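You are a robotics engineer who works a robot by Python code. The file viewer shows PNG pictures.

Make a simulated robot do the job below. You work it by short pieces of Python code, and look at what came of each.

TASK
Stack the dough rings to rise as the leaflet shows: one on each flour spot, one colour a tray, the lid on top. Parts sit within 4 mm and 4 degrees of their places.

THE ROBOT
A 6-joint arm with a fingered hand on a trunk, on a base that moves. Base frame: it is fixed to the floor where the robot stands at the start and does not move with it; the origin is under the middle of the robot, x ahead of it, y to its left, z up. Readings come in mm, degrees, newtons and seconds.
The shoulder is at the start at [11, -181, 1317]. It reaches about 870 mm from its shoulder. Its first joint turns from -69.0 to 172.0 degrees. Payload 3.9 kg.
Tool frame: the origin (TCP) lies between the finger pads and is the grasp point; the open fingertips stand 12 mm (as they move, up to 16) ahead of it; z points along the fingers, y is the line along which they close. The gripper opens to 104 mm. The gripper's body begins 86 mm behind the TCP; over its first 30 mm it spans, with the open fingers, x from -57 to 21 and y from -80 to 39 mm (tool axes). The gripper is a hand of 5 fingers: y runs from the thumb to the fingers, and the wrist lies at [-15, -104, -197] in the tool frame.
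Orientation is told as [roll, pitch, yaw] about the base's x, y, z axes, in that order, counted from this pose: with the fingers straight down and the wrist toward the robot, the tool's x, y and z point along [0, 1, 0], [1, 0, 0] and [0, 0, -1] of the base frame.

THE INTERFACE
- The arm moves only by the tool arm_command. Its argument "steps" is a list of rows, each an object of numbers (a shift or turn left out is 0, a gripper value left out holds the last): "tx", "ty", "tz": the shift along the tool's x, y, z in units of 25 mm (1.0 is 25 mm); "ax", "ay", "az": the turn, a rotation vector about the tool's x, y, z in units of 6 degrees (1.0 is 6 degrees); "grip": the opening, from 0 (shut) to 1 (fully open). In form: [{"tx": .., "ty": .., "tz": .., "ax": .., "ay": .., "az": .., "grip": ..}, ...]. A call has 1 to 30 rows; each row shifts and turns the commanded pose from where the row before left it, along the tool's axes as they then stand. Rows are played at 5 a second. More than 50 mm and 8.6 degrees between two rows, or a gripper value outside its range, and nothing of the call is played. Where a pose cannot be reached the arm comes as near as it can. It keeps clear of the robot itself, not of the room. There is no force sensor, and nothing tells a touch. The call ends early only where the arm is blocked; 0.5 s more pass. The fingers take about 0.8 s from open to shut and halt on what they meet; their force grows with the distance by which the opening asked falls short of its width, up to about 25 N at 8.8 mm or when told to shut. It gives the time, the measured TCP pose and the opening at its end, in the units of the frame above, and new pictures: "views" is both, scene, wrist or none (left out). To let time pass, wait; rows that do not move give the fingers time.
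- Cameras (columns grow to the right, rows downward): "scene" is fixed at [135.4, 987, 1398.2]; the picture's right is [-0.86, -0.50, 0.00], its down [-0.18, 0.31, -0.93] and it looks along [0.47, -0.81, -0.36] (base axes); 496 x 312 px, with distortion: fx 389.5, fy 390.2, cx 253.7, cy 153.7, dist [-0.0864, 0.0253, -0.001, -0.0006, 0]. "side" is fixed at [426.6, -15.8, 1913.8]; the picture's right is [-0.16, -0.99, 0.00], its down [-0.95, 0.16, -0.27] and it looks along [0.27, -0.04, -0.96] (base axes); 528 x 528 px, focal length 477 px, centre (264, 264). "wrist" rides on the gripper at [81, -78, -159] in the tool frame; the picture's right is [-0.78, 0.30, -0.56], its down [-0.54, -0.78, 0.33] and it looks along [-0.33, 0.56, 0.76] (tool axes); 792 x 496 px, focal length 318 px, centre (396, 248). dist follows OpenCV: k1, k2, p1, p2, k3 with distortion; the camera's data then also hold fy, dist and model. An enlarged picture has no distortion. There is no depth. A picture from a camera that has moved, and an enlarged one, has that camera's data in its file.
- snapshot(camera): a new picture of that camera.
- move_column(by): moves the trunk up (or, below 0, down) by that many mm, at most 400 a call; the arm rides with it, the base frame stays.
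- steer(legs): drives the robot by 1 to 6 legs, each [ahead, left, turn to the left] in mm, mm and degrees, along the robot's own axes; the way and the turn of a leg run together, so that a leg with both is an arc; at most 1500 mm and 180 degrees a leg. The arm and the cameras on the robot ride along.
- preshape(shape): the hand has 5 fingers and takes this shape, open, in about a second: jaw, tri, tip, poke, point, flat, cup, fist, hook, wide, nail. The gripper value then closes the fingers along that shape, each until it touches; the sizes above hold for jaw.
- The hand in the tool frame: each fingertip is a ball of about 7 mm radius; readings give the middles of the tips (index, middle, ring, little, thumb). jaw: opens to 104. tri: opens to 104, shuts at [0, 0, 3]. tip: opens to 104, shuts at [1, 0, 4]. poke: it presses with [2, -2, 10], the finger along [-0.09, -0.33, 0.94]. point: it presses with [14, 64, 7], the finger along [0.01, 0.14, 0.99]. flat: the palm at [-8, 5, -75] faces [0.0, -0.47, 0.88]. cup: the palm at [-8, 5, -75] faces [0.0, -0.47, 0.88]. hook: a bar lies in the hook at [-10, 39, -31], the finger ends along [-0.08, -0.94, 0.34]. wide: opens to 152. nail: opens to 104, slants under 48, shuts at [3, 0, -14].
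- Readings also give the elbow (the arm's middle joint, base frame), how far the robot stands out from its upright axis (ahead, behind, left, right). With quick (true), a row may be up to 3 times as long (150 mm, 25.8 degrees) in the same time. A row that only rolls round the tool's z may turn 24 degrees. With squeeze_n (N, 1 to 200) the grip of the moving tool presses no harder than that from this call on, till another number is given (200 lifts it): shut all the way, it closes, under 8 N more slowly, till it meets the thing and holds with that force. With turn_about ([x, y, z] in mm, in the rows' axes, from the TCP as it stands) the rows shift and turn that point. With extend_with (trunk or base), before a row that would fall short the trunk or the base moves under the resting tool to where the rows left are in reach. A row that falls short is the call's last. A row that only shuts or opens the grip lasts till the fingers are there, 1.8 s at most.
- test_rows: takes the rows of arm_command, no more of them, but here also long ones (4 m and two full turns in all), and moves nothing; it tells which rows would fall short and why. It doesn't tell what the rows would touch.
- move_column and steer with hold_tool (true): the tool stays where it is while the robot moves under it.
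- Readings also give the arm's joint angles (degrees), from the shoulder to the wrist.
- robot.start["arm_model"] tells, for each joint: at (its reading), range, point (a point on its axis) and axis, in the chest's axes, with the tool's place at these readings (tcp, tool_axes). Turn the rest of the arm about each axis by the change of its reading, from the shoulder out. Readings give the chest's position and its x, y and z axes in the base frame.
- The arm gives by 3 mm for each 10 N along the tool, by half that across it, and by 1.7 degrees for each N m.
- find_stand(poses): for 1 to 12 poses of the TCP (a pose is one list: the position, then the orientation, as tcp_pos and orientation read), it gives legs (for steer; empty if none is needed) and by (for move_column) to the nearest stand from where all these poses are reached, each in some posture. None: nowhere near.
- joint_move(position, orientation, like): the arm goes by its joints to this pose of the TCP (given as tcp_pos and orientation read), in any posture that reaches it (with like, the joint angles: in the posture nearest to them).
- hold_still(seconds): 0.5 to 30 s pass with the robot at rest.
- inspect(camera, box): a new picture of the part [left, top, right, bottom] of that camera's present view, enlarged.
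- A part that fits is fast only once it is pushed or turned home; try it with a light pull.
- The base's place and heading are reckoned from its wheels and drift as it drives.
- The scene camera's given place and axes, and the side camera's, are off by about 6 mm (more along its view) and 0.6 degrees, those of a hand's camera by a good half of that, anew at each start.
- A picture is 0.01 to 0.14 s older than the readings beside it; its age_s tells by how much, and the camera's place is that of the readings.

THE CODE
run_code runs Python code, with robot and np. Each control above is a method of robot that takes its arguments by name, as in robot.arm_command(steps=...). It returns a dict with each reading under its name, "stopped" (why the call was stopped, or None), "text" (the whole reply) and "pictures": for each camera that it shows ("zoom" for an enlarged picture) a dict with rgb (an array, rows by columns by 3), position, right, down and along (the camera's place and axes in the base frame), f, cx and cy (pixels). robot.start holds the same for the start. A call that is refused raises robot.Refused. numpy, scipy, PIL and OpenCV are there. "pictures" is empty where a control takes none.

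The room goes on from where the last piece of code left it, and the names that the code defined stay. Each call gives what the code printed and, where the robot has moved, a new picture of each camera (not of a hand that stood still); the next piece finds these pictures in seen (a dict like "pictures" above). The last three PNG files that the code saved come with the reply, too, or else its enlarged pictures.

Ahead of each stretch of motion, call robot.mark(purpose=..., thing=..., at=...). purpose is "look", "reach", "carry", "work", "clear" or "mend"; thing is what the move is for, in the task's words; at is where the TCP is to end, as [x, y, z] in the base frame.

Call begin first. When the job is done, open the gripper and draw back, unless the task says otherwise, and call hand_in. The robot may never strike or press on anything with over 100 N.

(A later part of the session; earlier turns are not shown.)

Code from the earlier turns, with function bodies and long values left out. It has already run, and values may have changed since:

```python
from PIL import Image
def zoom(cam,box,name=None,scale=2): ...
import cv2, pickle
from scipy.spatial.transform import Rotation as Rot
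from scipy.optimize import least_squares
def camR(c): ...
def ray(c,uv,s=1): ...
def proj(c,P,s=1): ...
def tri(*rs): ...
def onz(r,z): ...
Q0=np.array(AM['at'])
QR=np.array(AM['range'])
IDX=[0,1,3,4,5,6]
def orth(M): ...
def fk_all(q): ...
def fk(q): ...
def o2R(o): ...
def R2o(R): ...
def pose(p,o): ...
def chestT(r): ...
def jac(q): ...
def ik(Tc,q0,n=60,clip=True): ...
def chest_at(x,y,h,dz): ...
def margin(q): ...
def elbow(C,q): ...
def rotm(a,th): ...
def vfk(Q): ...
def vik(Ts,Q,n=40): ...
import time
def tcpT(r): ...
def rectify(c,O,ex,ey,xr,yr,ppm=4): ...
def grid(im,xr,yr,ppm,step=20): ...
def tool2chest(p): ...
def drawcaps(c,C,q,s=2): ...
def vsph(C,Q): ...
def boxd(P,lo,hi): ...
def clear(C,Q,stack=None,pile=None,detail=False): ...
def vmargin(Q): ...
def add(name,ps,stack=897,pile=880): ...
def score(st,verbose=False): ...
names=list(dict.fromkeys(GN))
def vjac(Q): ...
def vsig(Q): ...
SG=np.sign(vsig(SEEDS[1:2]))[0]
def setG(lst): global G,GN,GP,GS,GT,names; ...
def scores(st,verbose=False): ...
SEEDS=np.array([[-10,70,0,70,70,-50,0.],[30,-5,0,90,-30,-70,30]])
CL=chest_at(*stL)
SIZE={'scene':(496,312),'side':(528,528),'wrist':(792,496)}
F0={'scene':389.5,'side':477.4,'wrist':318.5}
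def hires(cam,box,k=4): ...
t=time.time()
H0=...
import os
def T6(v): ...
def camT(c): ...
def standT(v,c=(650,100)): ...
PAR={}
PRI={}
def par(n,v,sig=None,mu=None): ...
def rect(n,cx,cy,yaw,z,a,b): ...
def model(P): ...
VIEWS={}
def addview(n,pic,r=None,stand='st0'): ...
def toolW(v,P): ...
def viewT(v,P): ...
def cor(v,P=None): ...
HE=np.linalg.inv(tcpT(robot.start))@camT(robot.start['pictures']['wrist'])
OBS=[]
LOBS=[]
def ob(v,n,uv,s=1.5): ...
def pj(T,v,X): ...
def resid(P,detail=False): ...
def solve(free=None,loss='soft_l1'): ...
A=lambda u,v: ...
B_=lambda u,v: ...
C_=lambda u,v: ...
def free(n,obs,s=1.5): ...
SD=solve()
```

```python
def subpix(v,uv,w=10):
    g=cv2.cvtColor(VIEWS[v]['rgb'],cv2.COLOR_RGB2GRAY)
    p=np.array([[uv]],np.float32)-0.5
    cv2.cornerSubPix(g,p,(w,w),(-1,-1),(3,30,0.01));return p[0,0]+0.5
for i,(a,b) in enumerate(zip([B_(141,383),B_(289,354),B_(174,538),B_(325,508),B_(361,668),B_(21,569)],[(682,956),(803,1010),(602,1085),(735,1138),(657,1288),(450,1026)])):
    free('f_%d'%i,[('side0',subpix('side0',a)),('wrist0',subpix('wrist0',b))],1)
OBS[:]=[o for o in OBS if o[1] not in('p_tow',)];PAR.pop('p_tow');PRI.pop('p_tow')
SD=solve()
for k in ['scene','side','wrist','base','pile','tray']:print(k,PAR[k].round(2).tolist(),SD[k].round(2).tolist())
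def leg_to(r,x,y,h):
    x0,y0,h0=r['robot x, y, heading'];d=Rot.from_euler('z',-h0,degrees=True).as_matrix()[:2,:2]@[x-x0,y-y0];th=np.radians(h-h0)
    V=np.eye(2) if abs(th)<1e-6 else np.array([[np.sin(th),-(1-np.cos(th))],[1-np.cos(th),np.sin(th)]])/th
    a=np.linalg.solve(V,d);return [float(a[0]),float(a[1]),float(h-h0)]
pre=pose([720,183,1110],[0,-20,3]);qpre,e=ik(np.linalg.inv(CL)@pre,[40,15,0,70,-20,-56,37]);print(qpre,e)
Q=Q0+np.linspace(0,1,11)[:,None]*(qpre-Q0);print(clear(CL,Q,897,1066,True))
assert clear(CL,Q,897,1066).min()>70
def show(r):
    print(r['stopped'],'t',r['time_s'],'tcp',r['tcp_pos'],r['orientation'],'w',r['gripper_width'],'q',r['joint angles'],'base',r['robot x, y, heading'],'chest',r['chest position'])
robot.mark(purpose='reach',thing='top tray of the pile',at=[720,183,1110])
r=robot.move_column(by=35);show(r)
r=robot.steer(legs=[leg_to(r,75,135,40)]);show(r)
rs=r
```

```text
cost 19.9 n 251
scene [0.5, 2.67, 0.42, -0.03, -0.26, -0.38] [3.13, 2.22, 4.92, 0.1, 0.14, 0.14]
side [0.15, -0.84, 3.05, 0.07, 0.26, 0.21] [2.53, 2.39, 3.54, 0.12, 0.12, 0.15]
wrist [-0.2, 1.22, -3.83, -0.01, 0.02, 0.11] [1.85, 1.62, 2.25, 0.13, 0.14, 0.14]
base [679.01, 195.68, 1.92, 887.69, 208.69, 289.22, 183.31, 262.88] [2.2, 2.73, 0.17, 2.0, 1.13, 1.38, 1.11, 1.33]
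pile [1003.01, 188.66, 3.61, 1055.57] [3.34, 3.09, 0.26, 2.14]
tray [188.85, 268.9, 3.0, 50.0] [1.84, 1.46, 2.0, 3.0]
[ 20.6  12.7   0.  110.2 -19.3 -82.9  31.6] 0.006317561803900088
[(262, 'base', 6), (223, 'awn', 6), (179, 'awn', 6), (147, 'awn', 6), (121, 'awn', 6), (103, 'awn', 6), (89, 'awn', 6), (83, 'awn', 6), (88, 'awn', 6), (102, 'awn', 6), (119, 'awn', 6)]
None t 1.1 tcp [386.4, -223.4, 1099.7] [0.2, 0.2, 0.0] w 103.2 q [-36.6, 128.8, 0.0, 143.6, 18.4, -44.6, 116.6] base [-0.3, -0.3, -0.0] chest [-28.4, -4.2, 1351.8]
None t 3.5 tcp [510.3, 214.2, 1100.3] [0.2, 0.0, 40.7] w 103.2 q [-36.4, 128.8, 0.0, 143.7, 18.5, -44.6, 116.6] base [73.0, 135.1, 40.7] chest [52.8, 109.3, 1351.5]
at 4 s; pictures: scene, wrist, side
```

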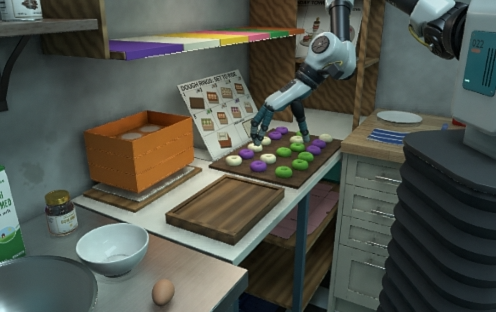

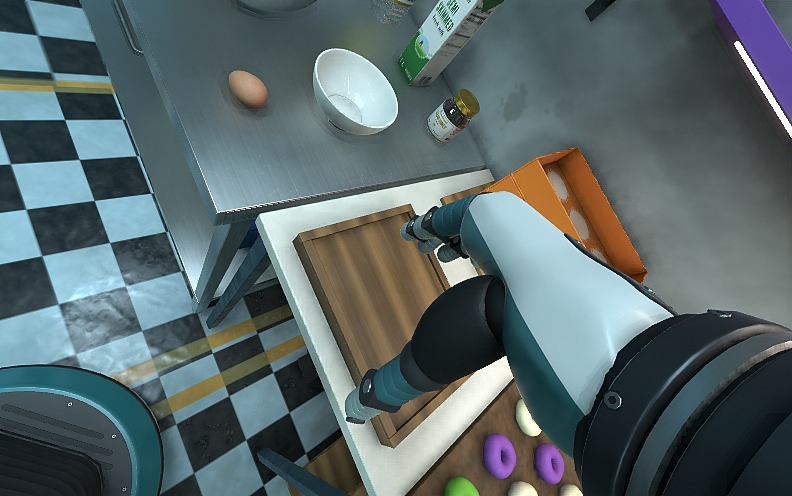

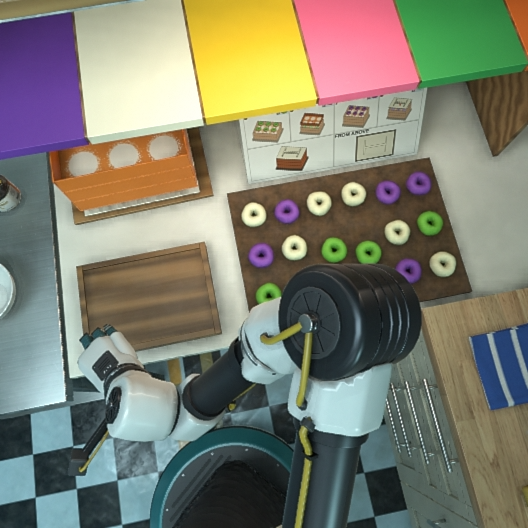

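```python
par('st1',np.zeros(3),[8,8,1])
w1=addview('wrist1',hires('wrist',[200,110,700,496],3),rs,'st1')
s1=addview('side1',hires('side',[60,320,192,452],4),rs,'st1')
c1=addview('scene1',hires('scene',[240,30,364,160],4),rs,'st1')
print((np.linalg.inv(tcpT(rs))@camT(w1)).round(4).tolist())
Image.fromarray(w1['rgb']).save('a.png');Image.fromarray(s1['rgb']).resize((1056,1056),Image.LANCZOS).save('b.png');Image.fromarray(c1['rgb']).resize((c1['rgb'].shape[1]*2,c1['rgb'].shape[0]*2),Image.LANCZOS).save('c.png')
robot.mark(purpose='reach',thing='top tray of the pile',at=[720,183,1110])
r=robot.joint_move(position=[720,183,1110],orientation=[0,-20,3],like=[float(a) for a in qpre]);show(r)
```

```text
[[-0.7759, -0.5358, -0.3332, 81.5404], [0.2966, -0.7758, 0.557, -78.205], [-0.5569, 0.3333, 0.7608, -159.0163], [0.0, 0.0, 0.0, 1.0]]
None t 5.2 tcp [722.1, 182.0, 1107.4] [-0.1, -19.9, 3.0] w 103.6 q [-47.2, 138.2, 0.0, 118.6, 21.4, -57.4, 146.8] base [72.9, 135.0, 40.7] chest [53.4, 110.2, 1351.7]
at 5 s; pictures: scene, wrist, side, a.png, b.png, c.png
```

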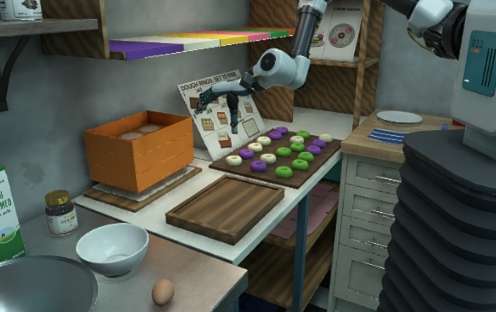

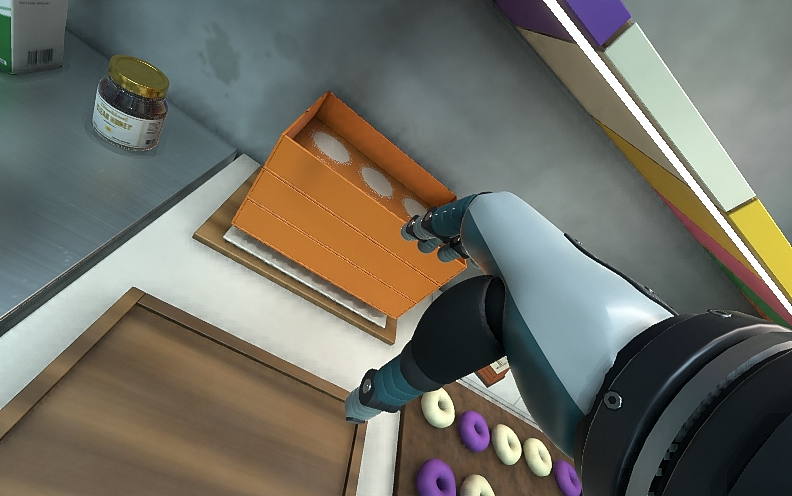

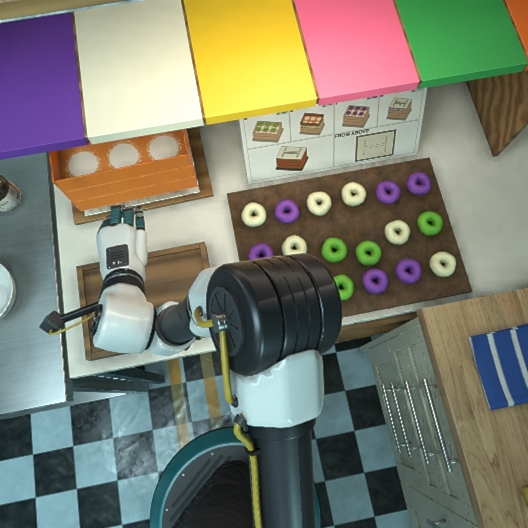

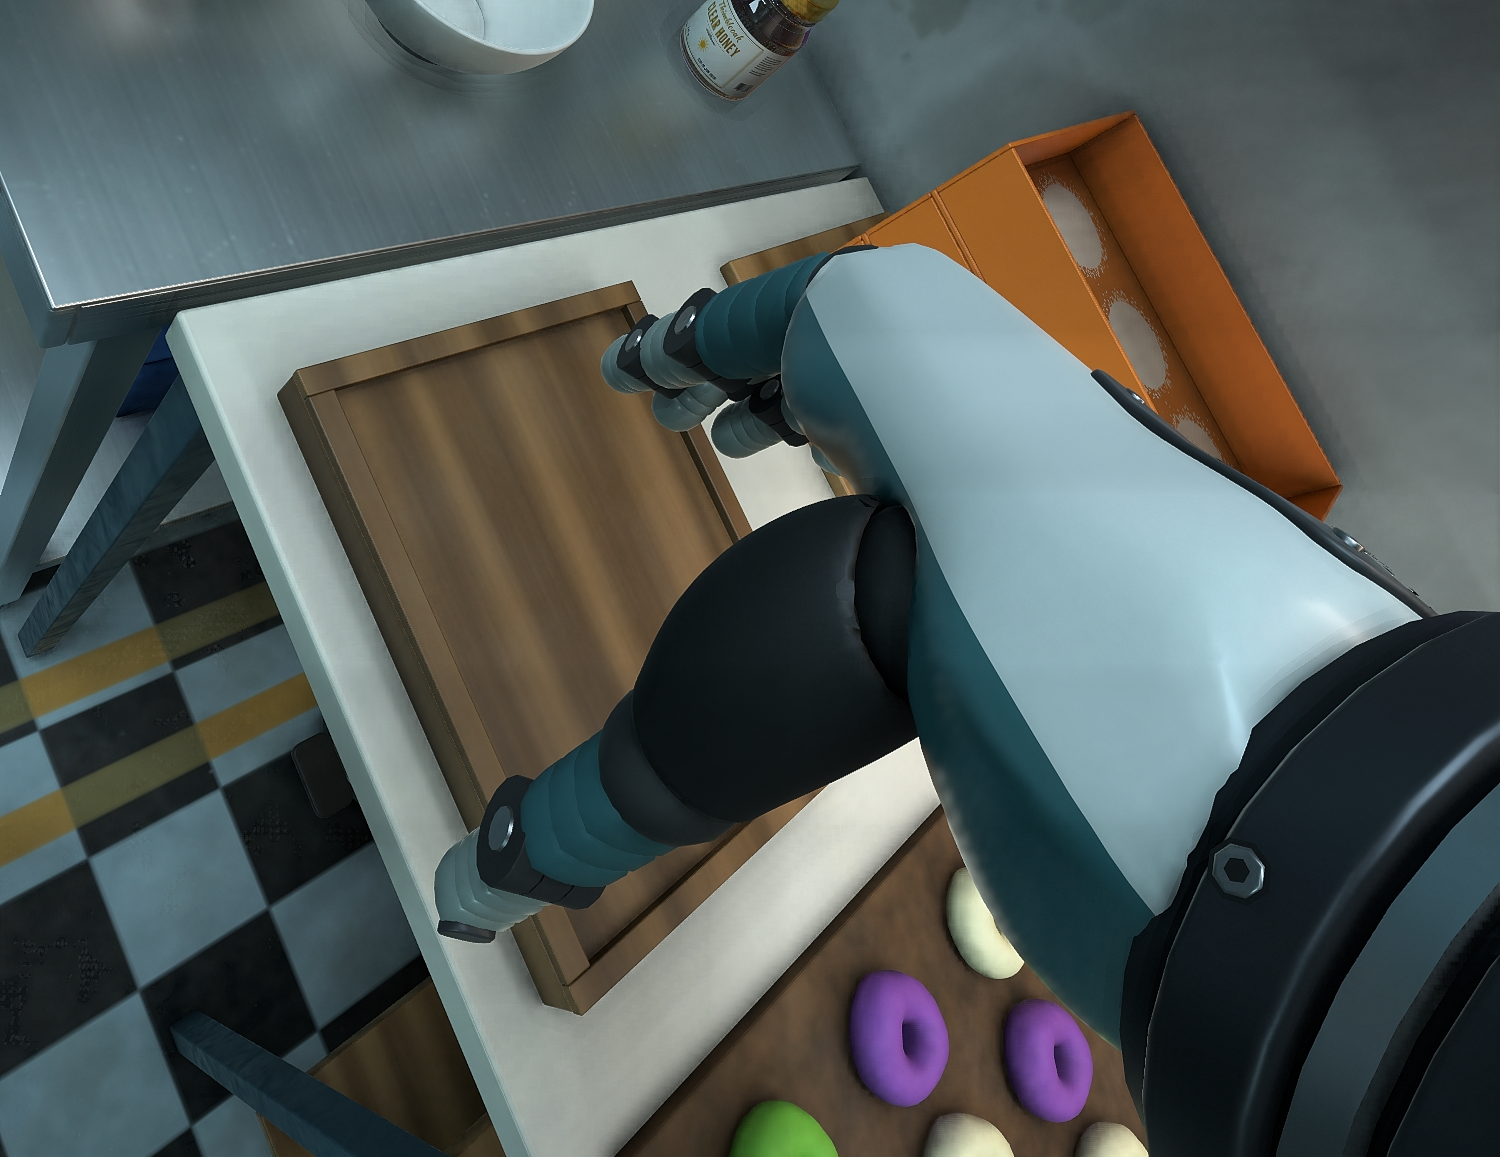

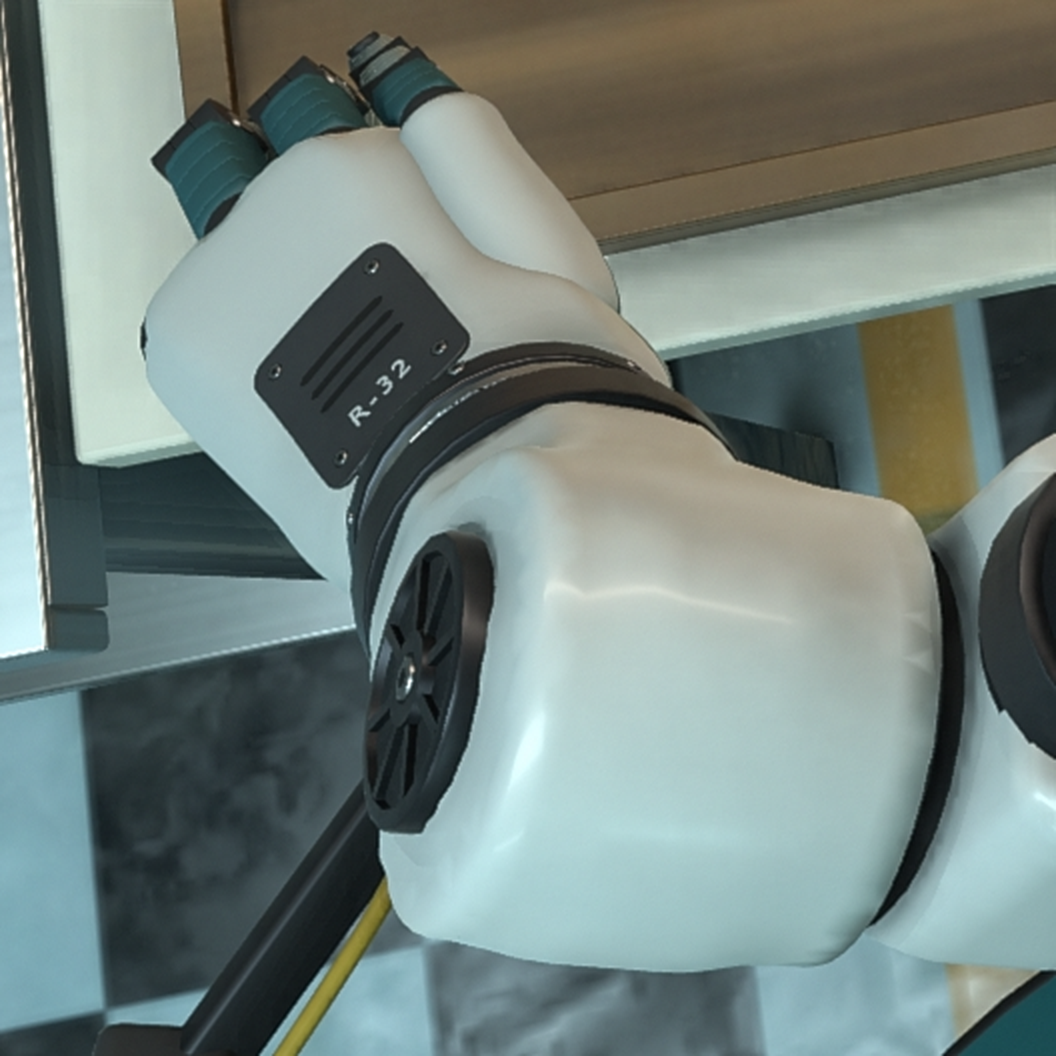

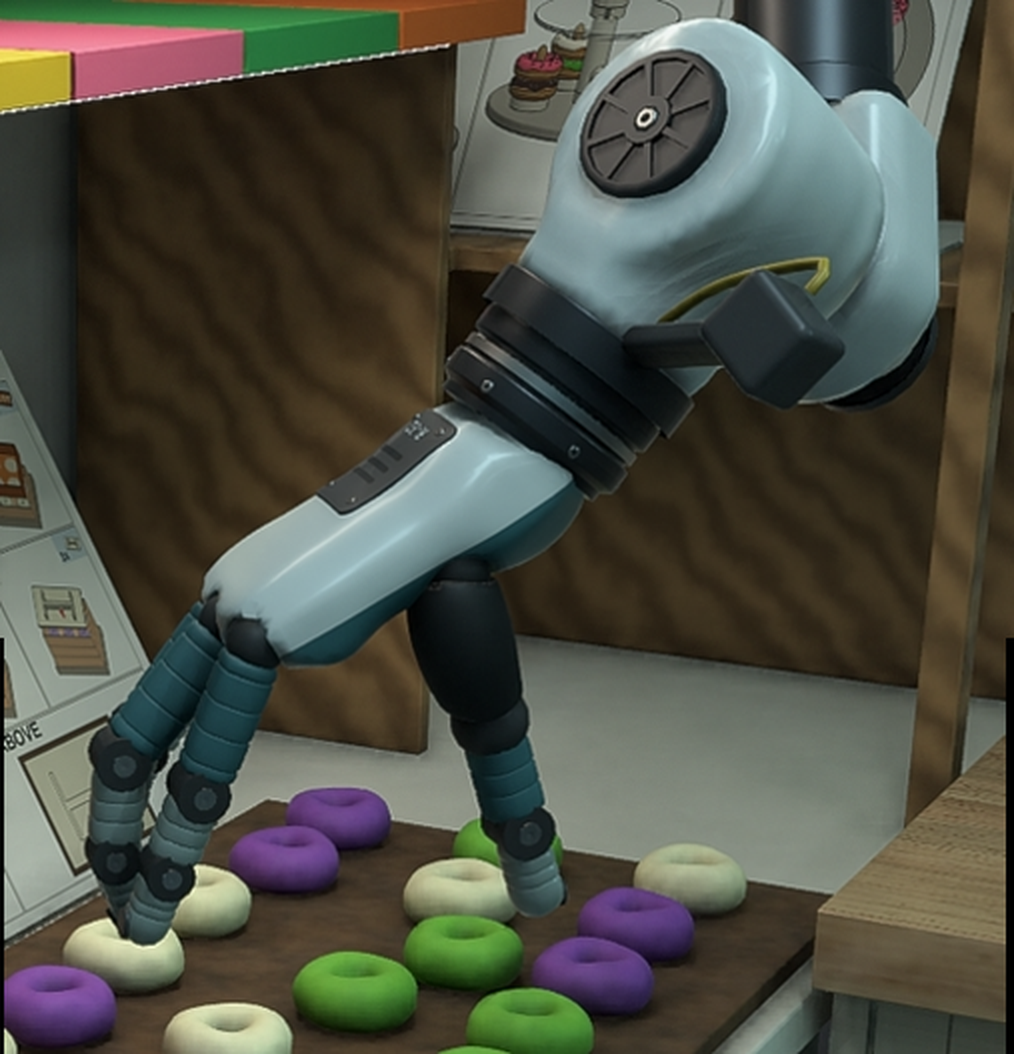

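```python
r2=r
C=chestT(r2);print('FK vs reading',(C@fk(np.array(r2['joint angles'])))[:3,3],r2['tcp_pos'],(np.linalg.inv(tcpT(r2))@camT(seen['wrist']))[:3,3])
print('FK vs reading',(chestT(rs)@fk(np.array(rs['joint angles'])))[:3,3],rs['tcp_pos'])
Q=np.array(rs['joint angles'])+np.linspace(0,1,21)[:,None]*(qpre-np.array(rs['joint angles']))
P_=np.array([(C@fk(q))[:3,3] for q in Q]);d=(P_[-1]-P_[0]);d/=np.linalg.norm(d);print('dev',np.linalg.norm(np.cross(P_-P_[0],d),axis=1).max())
SEEDS_D=SEEDS.copy();SG_D=SG
SEEDS=np.array([[-40,135,0,110,20,-50,130.],[-20,110,0,90,70,-30,40]]);SG=1
G=[]
add('pile1',[pose([903,188,1065],[0,-20,3])]);add('pile3',[pose([903,188,932],[0,-20,3])],990)
add('set1',[pose([585,194,910],[0,-20,2])]);add('set3',[pose([585,194,1025],[0,-20,2])])
add('lid',[pose([1000,190,895],[0,p,3]) for p in (0,-10,-20)],1040)
for nm,p in [('rFR',[646,-458,885]),('rBR',[848,-455,885]),('rF',[632,-223,885]),('rFL',[639,-61,885])]:
    add(nm,[pose(p,[0,0,y]) for y in (-60,-30,0,30,60)],945,1015)
for z in (905,1050):
    add('sFL%d'%z,[pose([627,281,z],[0,0,-35])]);add('sFR%d'%z,[pose([633,111,z],[0,0,35])])
    add('sBL%d'%z,[pose([713,285,z],[0,0,-50])]);add('sBR%d'%z,[pose([719,115,z],[0,0,50])])
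setG(G);RES={}
for x in (60,130,200):
  for y in (-50,50,150,250,350):
    for h in (15,30,45,60,75):
      for dz in (35,-100,-230):
        RES[(x,y,h,dz)]=scores((x,y,h,dz))
print(names)
o=sorted(RES,key=lambda k:-np.clip(RES[k],-10,8).sum())
for k in o[:10]:print(k,RES[k].round(0))
scores(o[0],True)
```

```text
FK vs reading [ 719.2  183.5 1110.8] [722.1, 182.0, 1107.4] [  82.1  -79.6 -158.8]
FK vs reading [ 507.7  216.9 1102.9] [510.3, 214.2, 1100.3]
dev 131.38484213807996
['pile1', 'pile3', 'set1', 'set3', 'lid', 'rFR', 'rBR', 'rF', 'rFL', 'sFL905', 'sFR905', 'sBL905', 'sBR905', 'sFL1050', 'sFR1050', 'sBL1050', 'sBR1050']
(60, 350, 45, -100) [  18.    5.  -23.  -35.  -32. -155.  -43.  -91.  -63.   14.  -64.   14.  -22.    9.  -57.   15.  -47.]
(60, -50, 60, -100) [  4. -23. -23. -22. -55. -87. -87. -45.   8. -57.  22. -50.  17. -53.  -1. -54.  15.]
(60, 350, 15, -100) [-28. -44.   8.   8. -66. -44. -77.  16.  18. -41.  -4. -67.  -5. -44.  -1. -66. -14.]
(60, 350, 45, -230) [  22.   -6.  -36.  -43.  -11. -163.  -57. -113.  -82.    9.  -59.   16.  -48.   15.  -44.    6.  -31.]
(60, 250, 30, -100) [ -3. -25.   7.  -3. -53. -17. -56.  -3.  15. -40.   4. -58.  -5. -46.  -8. -56.   4.]
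(60, 50, 45, -230) [-23. -13. -24. -27. -37. -92.  -5. -46.  13. -64.  15. -67.   6. -61.  14. -66.   4.]
(60, 50, 75, -100) [ -23.   -7.    4.  -13.  -22. -112. -144.  -62.  -48.   10.  -60.    9.  -70.   16.  -52.   12.  -58.]
(60, 350, 15, -230) [-48. -29.   7.   4. -60. -34. -56.  19.  20. -43.  -2. -66. -39. -53.   2. -65. -20.]
(130, -50, 60, -100) [  6.   0. -33. -33. -35. -74. -94. -32.  -4. -65.  11. -56.  16. -58.   2. -56.  -5.]
(130, 50, 45, -100) [ -7.  -9. -32. -25. -39. -74.  -7. -39.   2. -75.  11. -74.  16. -62.   1. -66.  21.]
   pile1 [  0. -20.   3.] [-18.  97.  83.  43. -35.  71.] 0.0 m 48 sig 36 (59, 'awn', 5)
   pile3 [  0. -20.   3.] [-57. 109.  66.  -9. -13. 149.] 0.0 m 9 sig 17 (16, 'stack', 4)
   set1 [  0. -20.   2.] [-55.  76. 140. -18. -79. 113.] 104.4 m 4 sig 15 (49, 'base', 6)
   set3 [  0. -20.   2.] [ -15.   51.  144.   15. -113.   73.] 166.6 m 0 sig -6 (82, 'base', 6)
   lid [  0. -10.   3.] [-66. 120.  44.  44.  12. 117.] 150.0 m 0 sig -12 (40, 'stack', 4)
   rFR [  0.   0. -60.] [ -16.   56.  137.   45. -115.   93.] 765.9 m 0 sig -14 (3, 'stack', 6)
   rBR [0. 0. 0.] [-32.  82.  17. 133. -29. -40.] 203.4 m 15 sig -2 (67, 'rings', 6)
   rF [  0.   0. -60.] [-41.  88. 135.  59. -98. 135.] 444.5 m 9 sig 12 (4, 'stack', 6)
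   rFL [  0.   0. -60.] [-39.  88. 133.  65. -97. 145.] 305.7 m 11 sig 9 (-2, 'stack', 6)
   sFL905 [  0.   0. -35.] [-39. 111. 130.  48. -77. 146.] 0.0 m 14 sig 45 (62, 'base', 6)
   sFR905 [ 0.  0. 35.] [ -3.  71. 127.  72. -70.  25.] 307.9 m 17 sig -19 (56, 'bowl', 6)
   sBL905 [  0.   0. -50.] [-50. 133. 109.  74. -58. 150.] 0.0 m 14 sig 63 (62, 'base', 6)
   sBR905 [ 0.  0. 50.] [-38. 105.  78. 145. -35. -45.] 99.0 m 19 sig 6 (26, 'base', 6)
   sFL1050 [  0.   0. -35.] [  -5.  101.  135.   64. -100.  126.] 0.0 m 9 sig 24 (207, 'base', 6)
   sFR1050 [ 0.  0. 35.] [  8.  85. 127.  77. -73.  36.] 274.7 m 17 sig -1 (170, 'bowl', 6)
   sBL1050 [  0.   0. -50.] [-26. 132. 112.  85. -73. 134.] 0.0 m 15 sig 62 (107, 'awn', 6)
   sBR1050 [ 0.  0. 50.] [  7.  85. 109.  82. -63.  11.] 226.0 m 35 sig -6 (113, 'awn', 5)
at 5 s; pictures: none, as the robot has not moved
```

```python
SEEDS=SEEDS_D.copy();SG=SG_D
CMD=pose([720,183,1110],[0,-20,3])
def row(Ta,Tb,g=None):
    D=np.linalg.inv(Ta)@Tb;t=D[:3,3]/25;a=np.degrees(Rot.from_matrix(D[:3,:3]).as_rotvec())/6
    d=dict(tx=float(t[0]),ty=float(t[1]),tz=float(t[2]),ax=float(a[0]),ay=float(a[1]),az=float(a[2]))
    if g is not None:d['grip']=float(g)
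    return d
def allsol(C,T,n=60):
    rng=np.random.default_rng(0);S=rng.uniform(QR[:,0],QR[:,1]+1e-9,(n,7));Q,e=vik(np.tile(np.linalg.inv(C)@T,(n,1,1)),S,50);out=[]
    for q in Q[e<0.5]:
        if not any(np.abs(q-o).max()<2 for o in out):out.append(q)
    return [q[IDX].round().astype(int).tolist() for q in out]
for nm,T in [('here',pose([721,183,1110],[0,-20,3])),('pile1',pose([903,188,1065],[0,-20,3])),('set1',pose([585,194,910],[0,-20,2])),('set3',pose([585,194,1025],[0,-20,2])),('sFL',pose([627,281,905],[0,0,-35])),('sFM',pose([630,196,905],[0,0,35])),('sFR',pose([633,111,905],[0,0,35])),('rFL',pose([639,-61,885],[0,0,-15]))]:
    print(nm,allsol(C,T));print('   ',robot.test_rows(steps=[row(CMD,T)])['text'])
```

```text
here [[20, 14, 110, -19, -83, 33], [-47, 138, 118, 21, -57, 147]]
    every row is in reach
fingertips at the last pose, as now bent (base frame): [[776.0, 192.0, 1127.0], [778.0, 175.0, 1126.0], [778.0, 158.0, 1130.0], [770.0, 142.0, 1147.0], [666.0, 180.0, 1088.0]]
pile1 [[44, 20, 58, -14, -52, 34]]
    would fall short: row 1 (row 1: joint 1, 2 at its end (1 is at the shoulder); short by 32.0 mm and 0.0 degrees; another posture of the arm reaches the last pose; with extend_with the robot looks for a place from which the rows are in reach)
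fingertips at the last pose, as now bent (base frame): [[958.0, 197.0, 1082.0], [960.0, 180.0, 1081.0], [960.0, 163.0, 1085.0], [952.0, 148.0, 1102.0], [848.0, 185.0, 1043.0]]
set1 [[-9, -7, 104, -47, -52, 50], [-9, 17, 118, 156, 67, -131]]
    would fall short: row 1 (row 1: joint 1, 2 at its end (1 is at the shoulder); short by 122.0 mm and 0.0 degrees; another posture of the arm reaches the last pose; with extend_with the robot looks for a place from which the rows are in reach)
fingertips at the last pose, as now bent (base frame): [[640.0, 202.0, 927.0], [642.0, 185.0, 926.0], [641.0, 168.0, 930.0], [634.0, 153.0, 947.0], [530.0, 192.0, 888.0]]
set3 [[-1, -11, 121, -41, -69, 30]]
    would fall short: row 1 (row 1: joint 2 at its end (1 is at the shoulder); short by 49.0 mm and 0.0 degrees; the last pose is in reach with the trunk moved by -200.0 mm; with extend_with the robot looks for a place from which the rows are in reach)
fingertips at the last pose, as now bent (base frame): [[640.0, 202.0, 1042.0], [642.0, 185.0, 1041.0], [641.0, 168.0, 1045.0], [634.0, 153.0, 1062.0], [530.0, 192.0, 1003.0]]
sFL [[25, -10, 70, -45, -88, 78], [23, 3, 87, 147, 98, -113]]
    would fall short: row 1 (row 1: joint 2 at its end (1 is at the shoulder); short by 209.0 mm and 36.0 degrees; another posture of the arm reaches the last pose; with extend_with the robot looks for a place from which the rows are in reach)
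fingertips at the last pose, as now bent (base frame): [[678.0, 253.0, 902.0], [669.0, 238.0, 901.0], [659.0, 224.0, 905.0], [649.0, 213.0, 924.0], [579.0, 315.0, 903.0]]
sFM [[4, 37, 95, -149, 61, -170], [3, 16, 104, 10, -70, 10]]
    would fall short: row 1 (row 1: joint 1 at its end (1 is at the shoulder); short by 60.0 mm and 10.0 degrees; another posture of the arm reaches the last pose; with extend_with the robot looks for a place from which the rows are in reach)
fingertips at the last pose, as now bent (base frame): [[674.0, 234.0, 902.0], [685.0, 221.0, 901.0], [694.0, 207.0, 905.0], [701.0, 193.0, 924.0], [582.0, 162.0, 903.0]]
sFR [[-9, 54, 96, -135, 49, -166], [-10, 35, 110, 23, -61, 19]]
    would fall short: row 1 (row 1: joint 1 at its end (1 is at the shoulder); short by 37.0 mm and 6.0 degrees; another posture of the arm reaches the last pose; with extend_with the robot looks for a place from which the rows are in reach)
fingertips at the last pose, as now bent (base frame): [[677.0, 149.0, 902.0], [688.0, 136.0, 901.0], [697.0, 122.0, 905.0], [704.0, 109.0, 924.0], [585.0, 77.0, 903.0]]
rFL [[-31, 76, 100, -152, 55, -90], [-32, 53, 108, 7, -63, 87]]
    would fall short: row 1 (row 1: joint 1 at its end (1 is at the shoulder); short by 23.0 mm and 2.0 degrees; another posture of the arm reaches the last pose; with extend_with the robot looks for a place from which the rows are in reach)
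fingertips at the last pose, as now bent (base frame): [[697.0, -70.0, 882.0], [693.0, -87.0, 881.0], [689.0, -103.0, 885.0], [683.0, -117.0, 904.0], [582.0, -46.0, 883.0]]
at 5 s; pictures: scene, wrist, side
```

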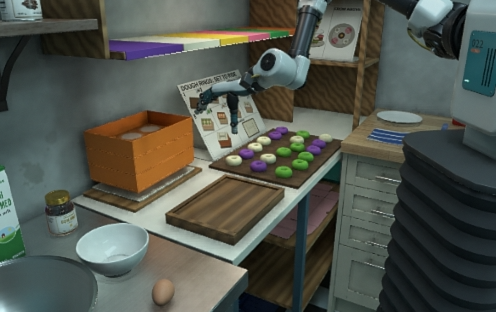

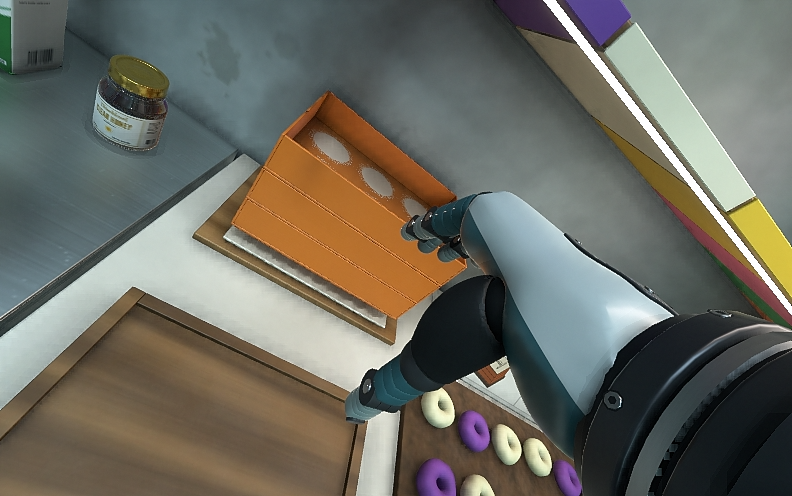

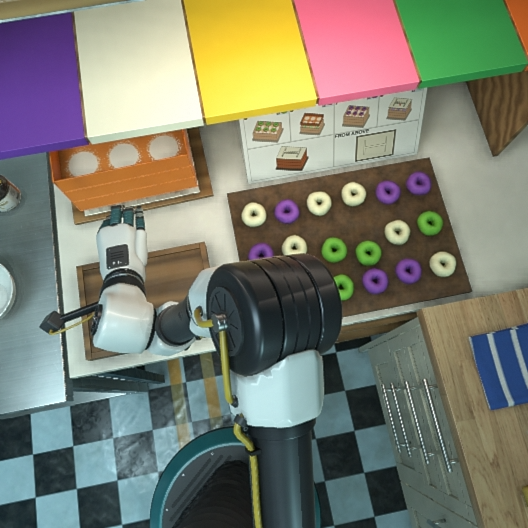

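```python
def reach(T):
    t=robot.test_rows(steps=[row(CMD,T)])['text'].split('\n')[0]
    return 'Y' if ('every row' in t or 'another posture' in t) else 'n'
for q4 in (80,115):
  for q1 in (-20,0,20,40):
    s=''
    for q2 in (-20,-14,-8,-2,4,10,16):
        q=np.array([q1,q2,0,q4,-5,-70,5.]);T=C@fk(q);n=len(allsol(C,T,24));s+=' %d:%s%d'%(q2,reach(T),n)
    print(q4,q1,s)
qn=np.array(r2['joint angles'])
for p in ([740,230,1080],[780,185,1080],[820,186,1090],[850,186,1095]):
    T=pose(p,[0,-20,3]);print(p,allsol(C,T));qq,e=ik(np.linalg.inv(C)@T,qpre)
    Q=qn+np.linspace(0,1,11)[:,None]*(qq-qn);print(clear(C,Q,897,1060,True));print([(C@fk(q))[:3,3].round().astype(int).tolist() for q in Q])
```

```text
80 -20  -20:n1 -14:n1 -8:n1 -2:n1 4:Y1 10:Y1 16:Y1
80 0  -20:n1 -14:n1 -8:n1 -2:n1 4:Y1 10:Y1 16:Y1
80 20  -20:n1 -14:n1 -8:Y1 -2:Y1 4:Y1 10:Y1 16:Y1
80 40  -20:n1 -14:Y1 -8:Y1 -2:Y1 4:Y1 10:Y1 16:Y2
115 -20  -20:Y2 -14:Y2 -8:Y2 -2:Y2 4:Y2 10:Y2 16:Y2
115 0  -20:Y2 -14:Y2 -8:Y2 -2:Y2 4:Y2 10:Y2 16:Y3
115 20  -20:Y2 -14:Y2 -8:Y2 -2:Y2 4:Y3 10:Y3 16:Y3
115 40  -20:Y2 -14:Y2 -8:Y2 -2:Y2 4:Y3 10:Y3 16:Y3
[740, 230, 1080] [[24, 7, 98, -26, -75, 33]]
[(119, 'awn', 6), (71, 'awn', 6), (42, 'awn', 6), (29, 'awn', 6), (27, 'awn', 6), (36, 'awn', 6), (57, 'awn', 6), (83, 'awn', 6), (106, 'awn', 6), (120, 'awn', 6), (124, 'awn', 6)]
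[[719, 184, 1111], [760, 140, 1154], [788, 92, 1182], [804, 46, 1193], [812, 10, 1186], [812, -9, 1165], [808, -6, 1136], [799, 21, 1105], [786, 73, 1080], [767, 144, 1070], [740, 230, 1080]]
[780, 185, 1080] [[24, 17, 95, -16, -73, 36], [-56, 141, 103, 20, -47, 151]]
[(119, 'awn', 6), (69, 'awn', 6), (38, 'awn', 6), (22, 'awn', 6), (15, 'awn', 6), (16, 'awn', 6), (31, 'awn', 6), (54, 'awn', 6), (78, 'awn', 6), (95, 'awn', 6), (100, 'awn', 6)]
[[719, 184, 1111], [761, 142, 1156], [791, 95, 1187], [810, 49, 1202], [820, 10, 1200], [824, -14, 1183], [823, -18, 1156], [818, 0, 1125], [811, 42, 1098], [799, 105, 1081], [780, 185, 1080]]
[820, 186, 1090] [[30, 19, 86, -14, -69, 34], [-58, 142, 94, 22, -39, 148]]
[(119, 'awn', 6), (60, 'awn', 6), (26, 'awn', 6), (8, 'awn', 6), (-3, 'awn', 6), (-9, 'awn', 6), (1, 'awn', 6), (30, 'awn', 6), (58, 'awn', 6), (76, 'awn', 6), (76, 'awn', 6)]
[[719, 184, 1111], [768, 142, 1164], [804, 91, 1203], [827, 39, 1224], [841, -6, 1224], [847, -35, 1206], [849, -42, 1176], [849, -23, 1140], [845, 24, 1109], [836, 95, 1090], [820, 186, 1090]]
[850, 186, 1095] [[35, 20, 79, -13, -66, 33], [-60, 143, 87, 24, -34, 147]]
[(119, 'awn', 6), (53, 'awn', 6), (17, 'awn', 6), (-2, 'awn', 6), (-14, 'awn', 6), (-25, 'awn', 6), (-18, 'awn', 6), (19, 'awn', 6), (51, 'awn', 6), (69, 'awn', 6), (68, 'awn', 6)]
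[[719, 184, 1111], [774, 141, 1171], [814, 87, 1217], [841, 30, 1241], [857, -20, 1243], [865, -54, 1224], [869, -63, 1190], [871, -43, 1150], [870, 8, 1115], [864, 86, 1094], [850, 186, 1095]]
at 5 s; pictures: scene, wrist, side
```

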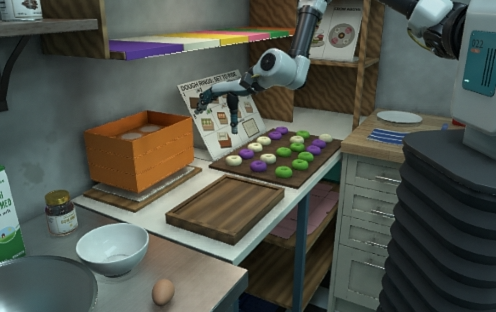

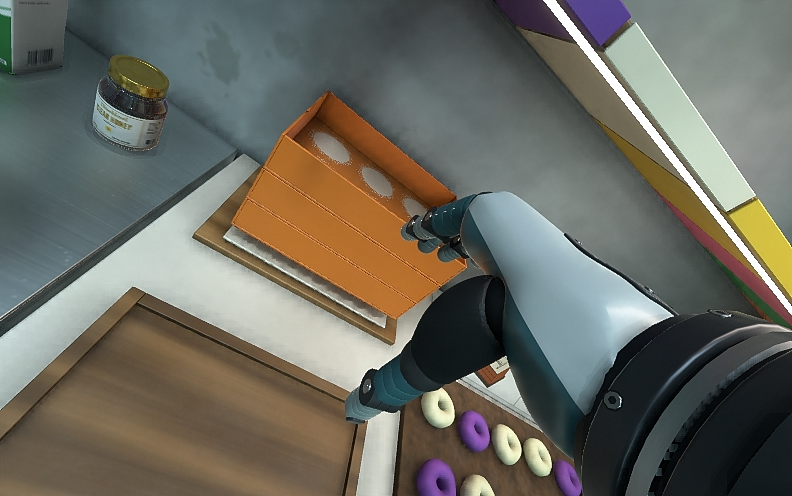

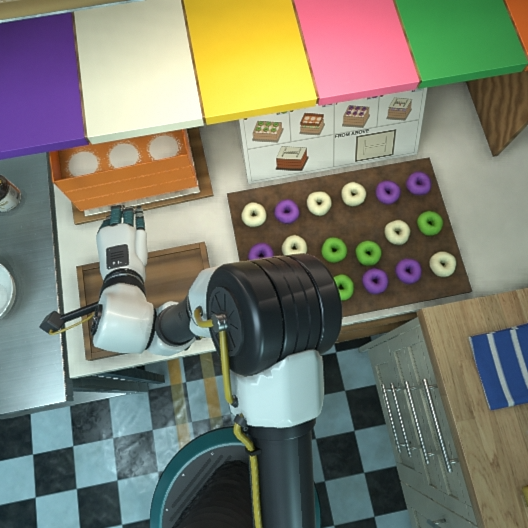

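```python
lim={}
for q1 in (-40,-20,-10,0,10,20,30,40,55):
    lo,hi=-23,12
    for it in range(5):
        m=(lo+hi)/2;q=np.array([q1,m,0,75,-5,-70,5.])
        if reach(C@fk(q))=='Y':hi=m
        else:lo=m
    lim[q1]=round(hi,1)
print(lim)
```

```text
{-40: 4.3, -20: 3.2, -10: 1.1, 0: -0.0, 10: -8.8, 20: -8.8, 30: -12.1, 40: -15.3, 55: -18.6}
at 5 s; pictures: scene, wrist, side
```

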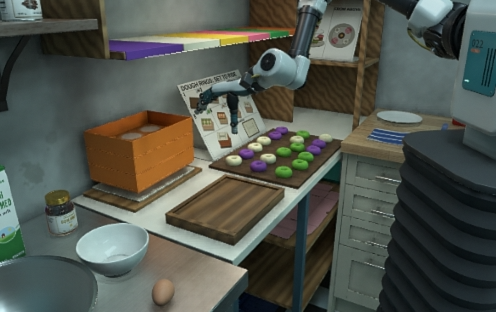

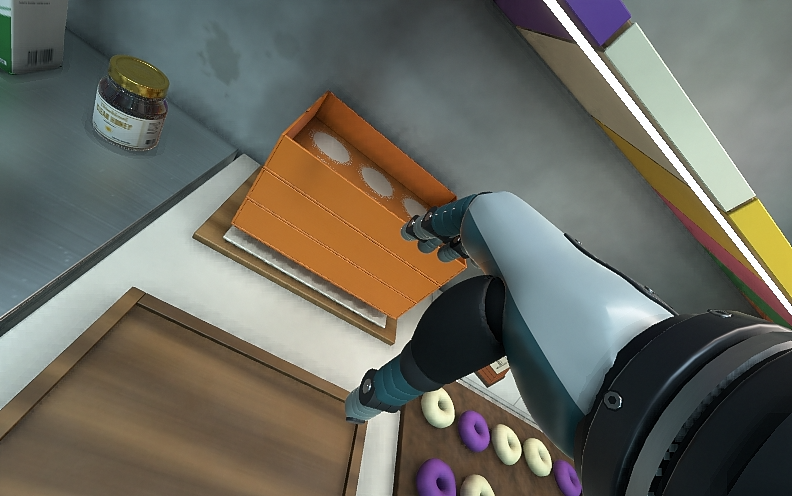

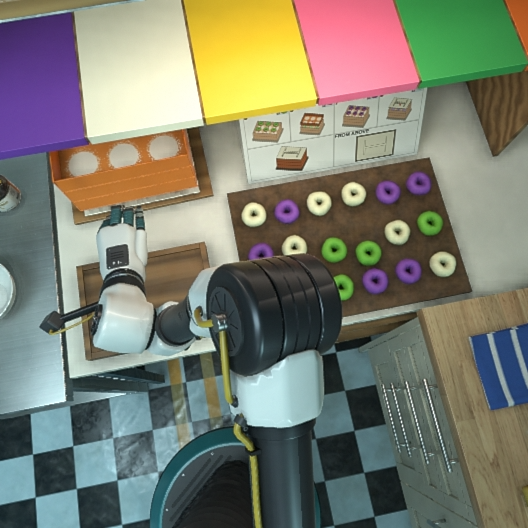

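```python
w2=addview('wrist2',hires('wrist',[0,60,600,496],3),r2,'st1')
s2=addview('side2',hires('side',[50,185,182,317],4),r2,'st1')
c2=addview('scene2',hires('scene',[185,50,295,140],6),r2,'st1')
Image.fromarray(w2['rgb']).save('a.png');Image.fromarray(s2['rgb']).resize((1056,1056),Image.LANCZOS).save('b.png');Image.fromarray(c2['rgb']).resize((c2['rgb'].shape[1]*2,c2['rgb'].shape[0]*2),Image.LANCZOS).save('c.png')
print(w2['position'],seen['wrist']['position'],w2['along'],seen['wrist']['along'])
```

```text
[ 589.1  257.5 1229.5] [ 589.1  257.5 1229.5] [ 0.8 -0.3 -0.5] [ 0.8 -0.3 -0.5]
at 5 s; pictures: a.png, b.png, c.png
```

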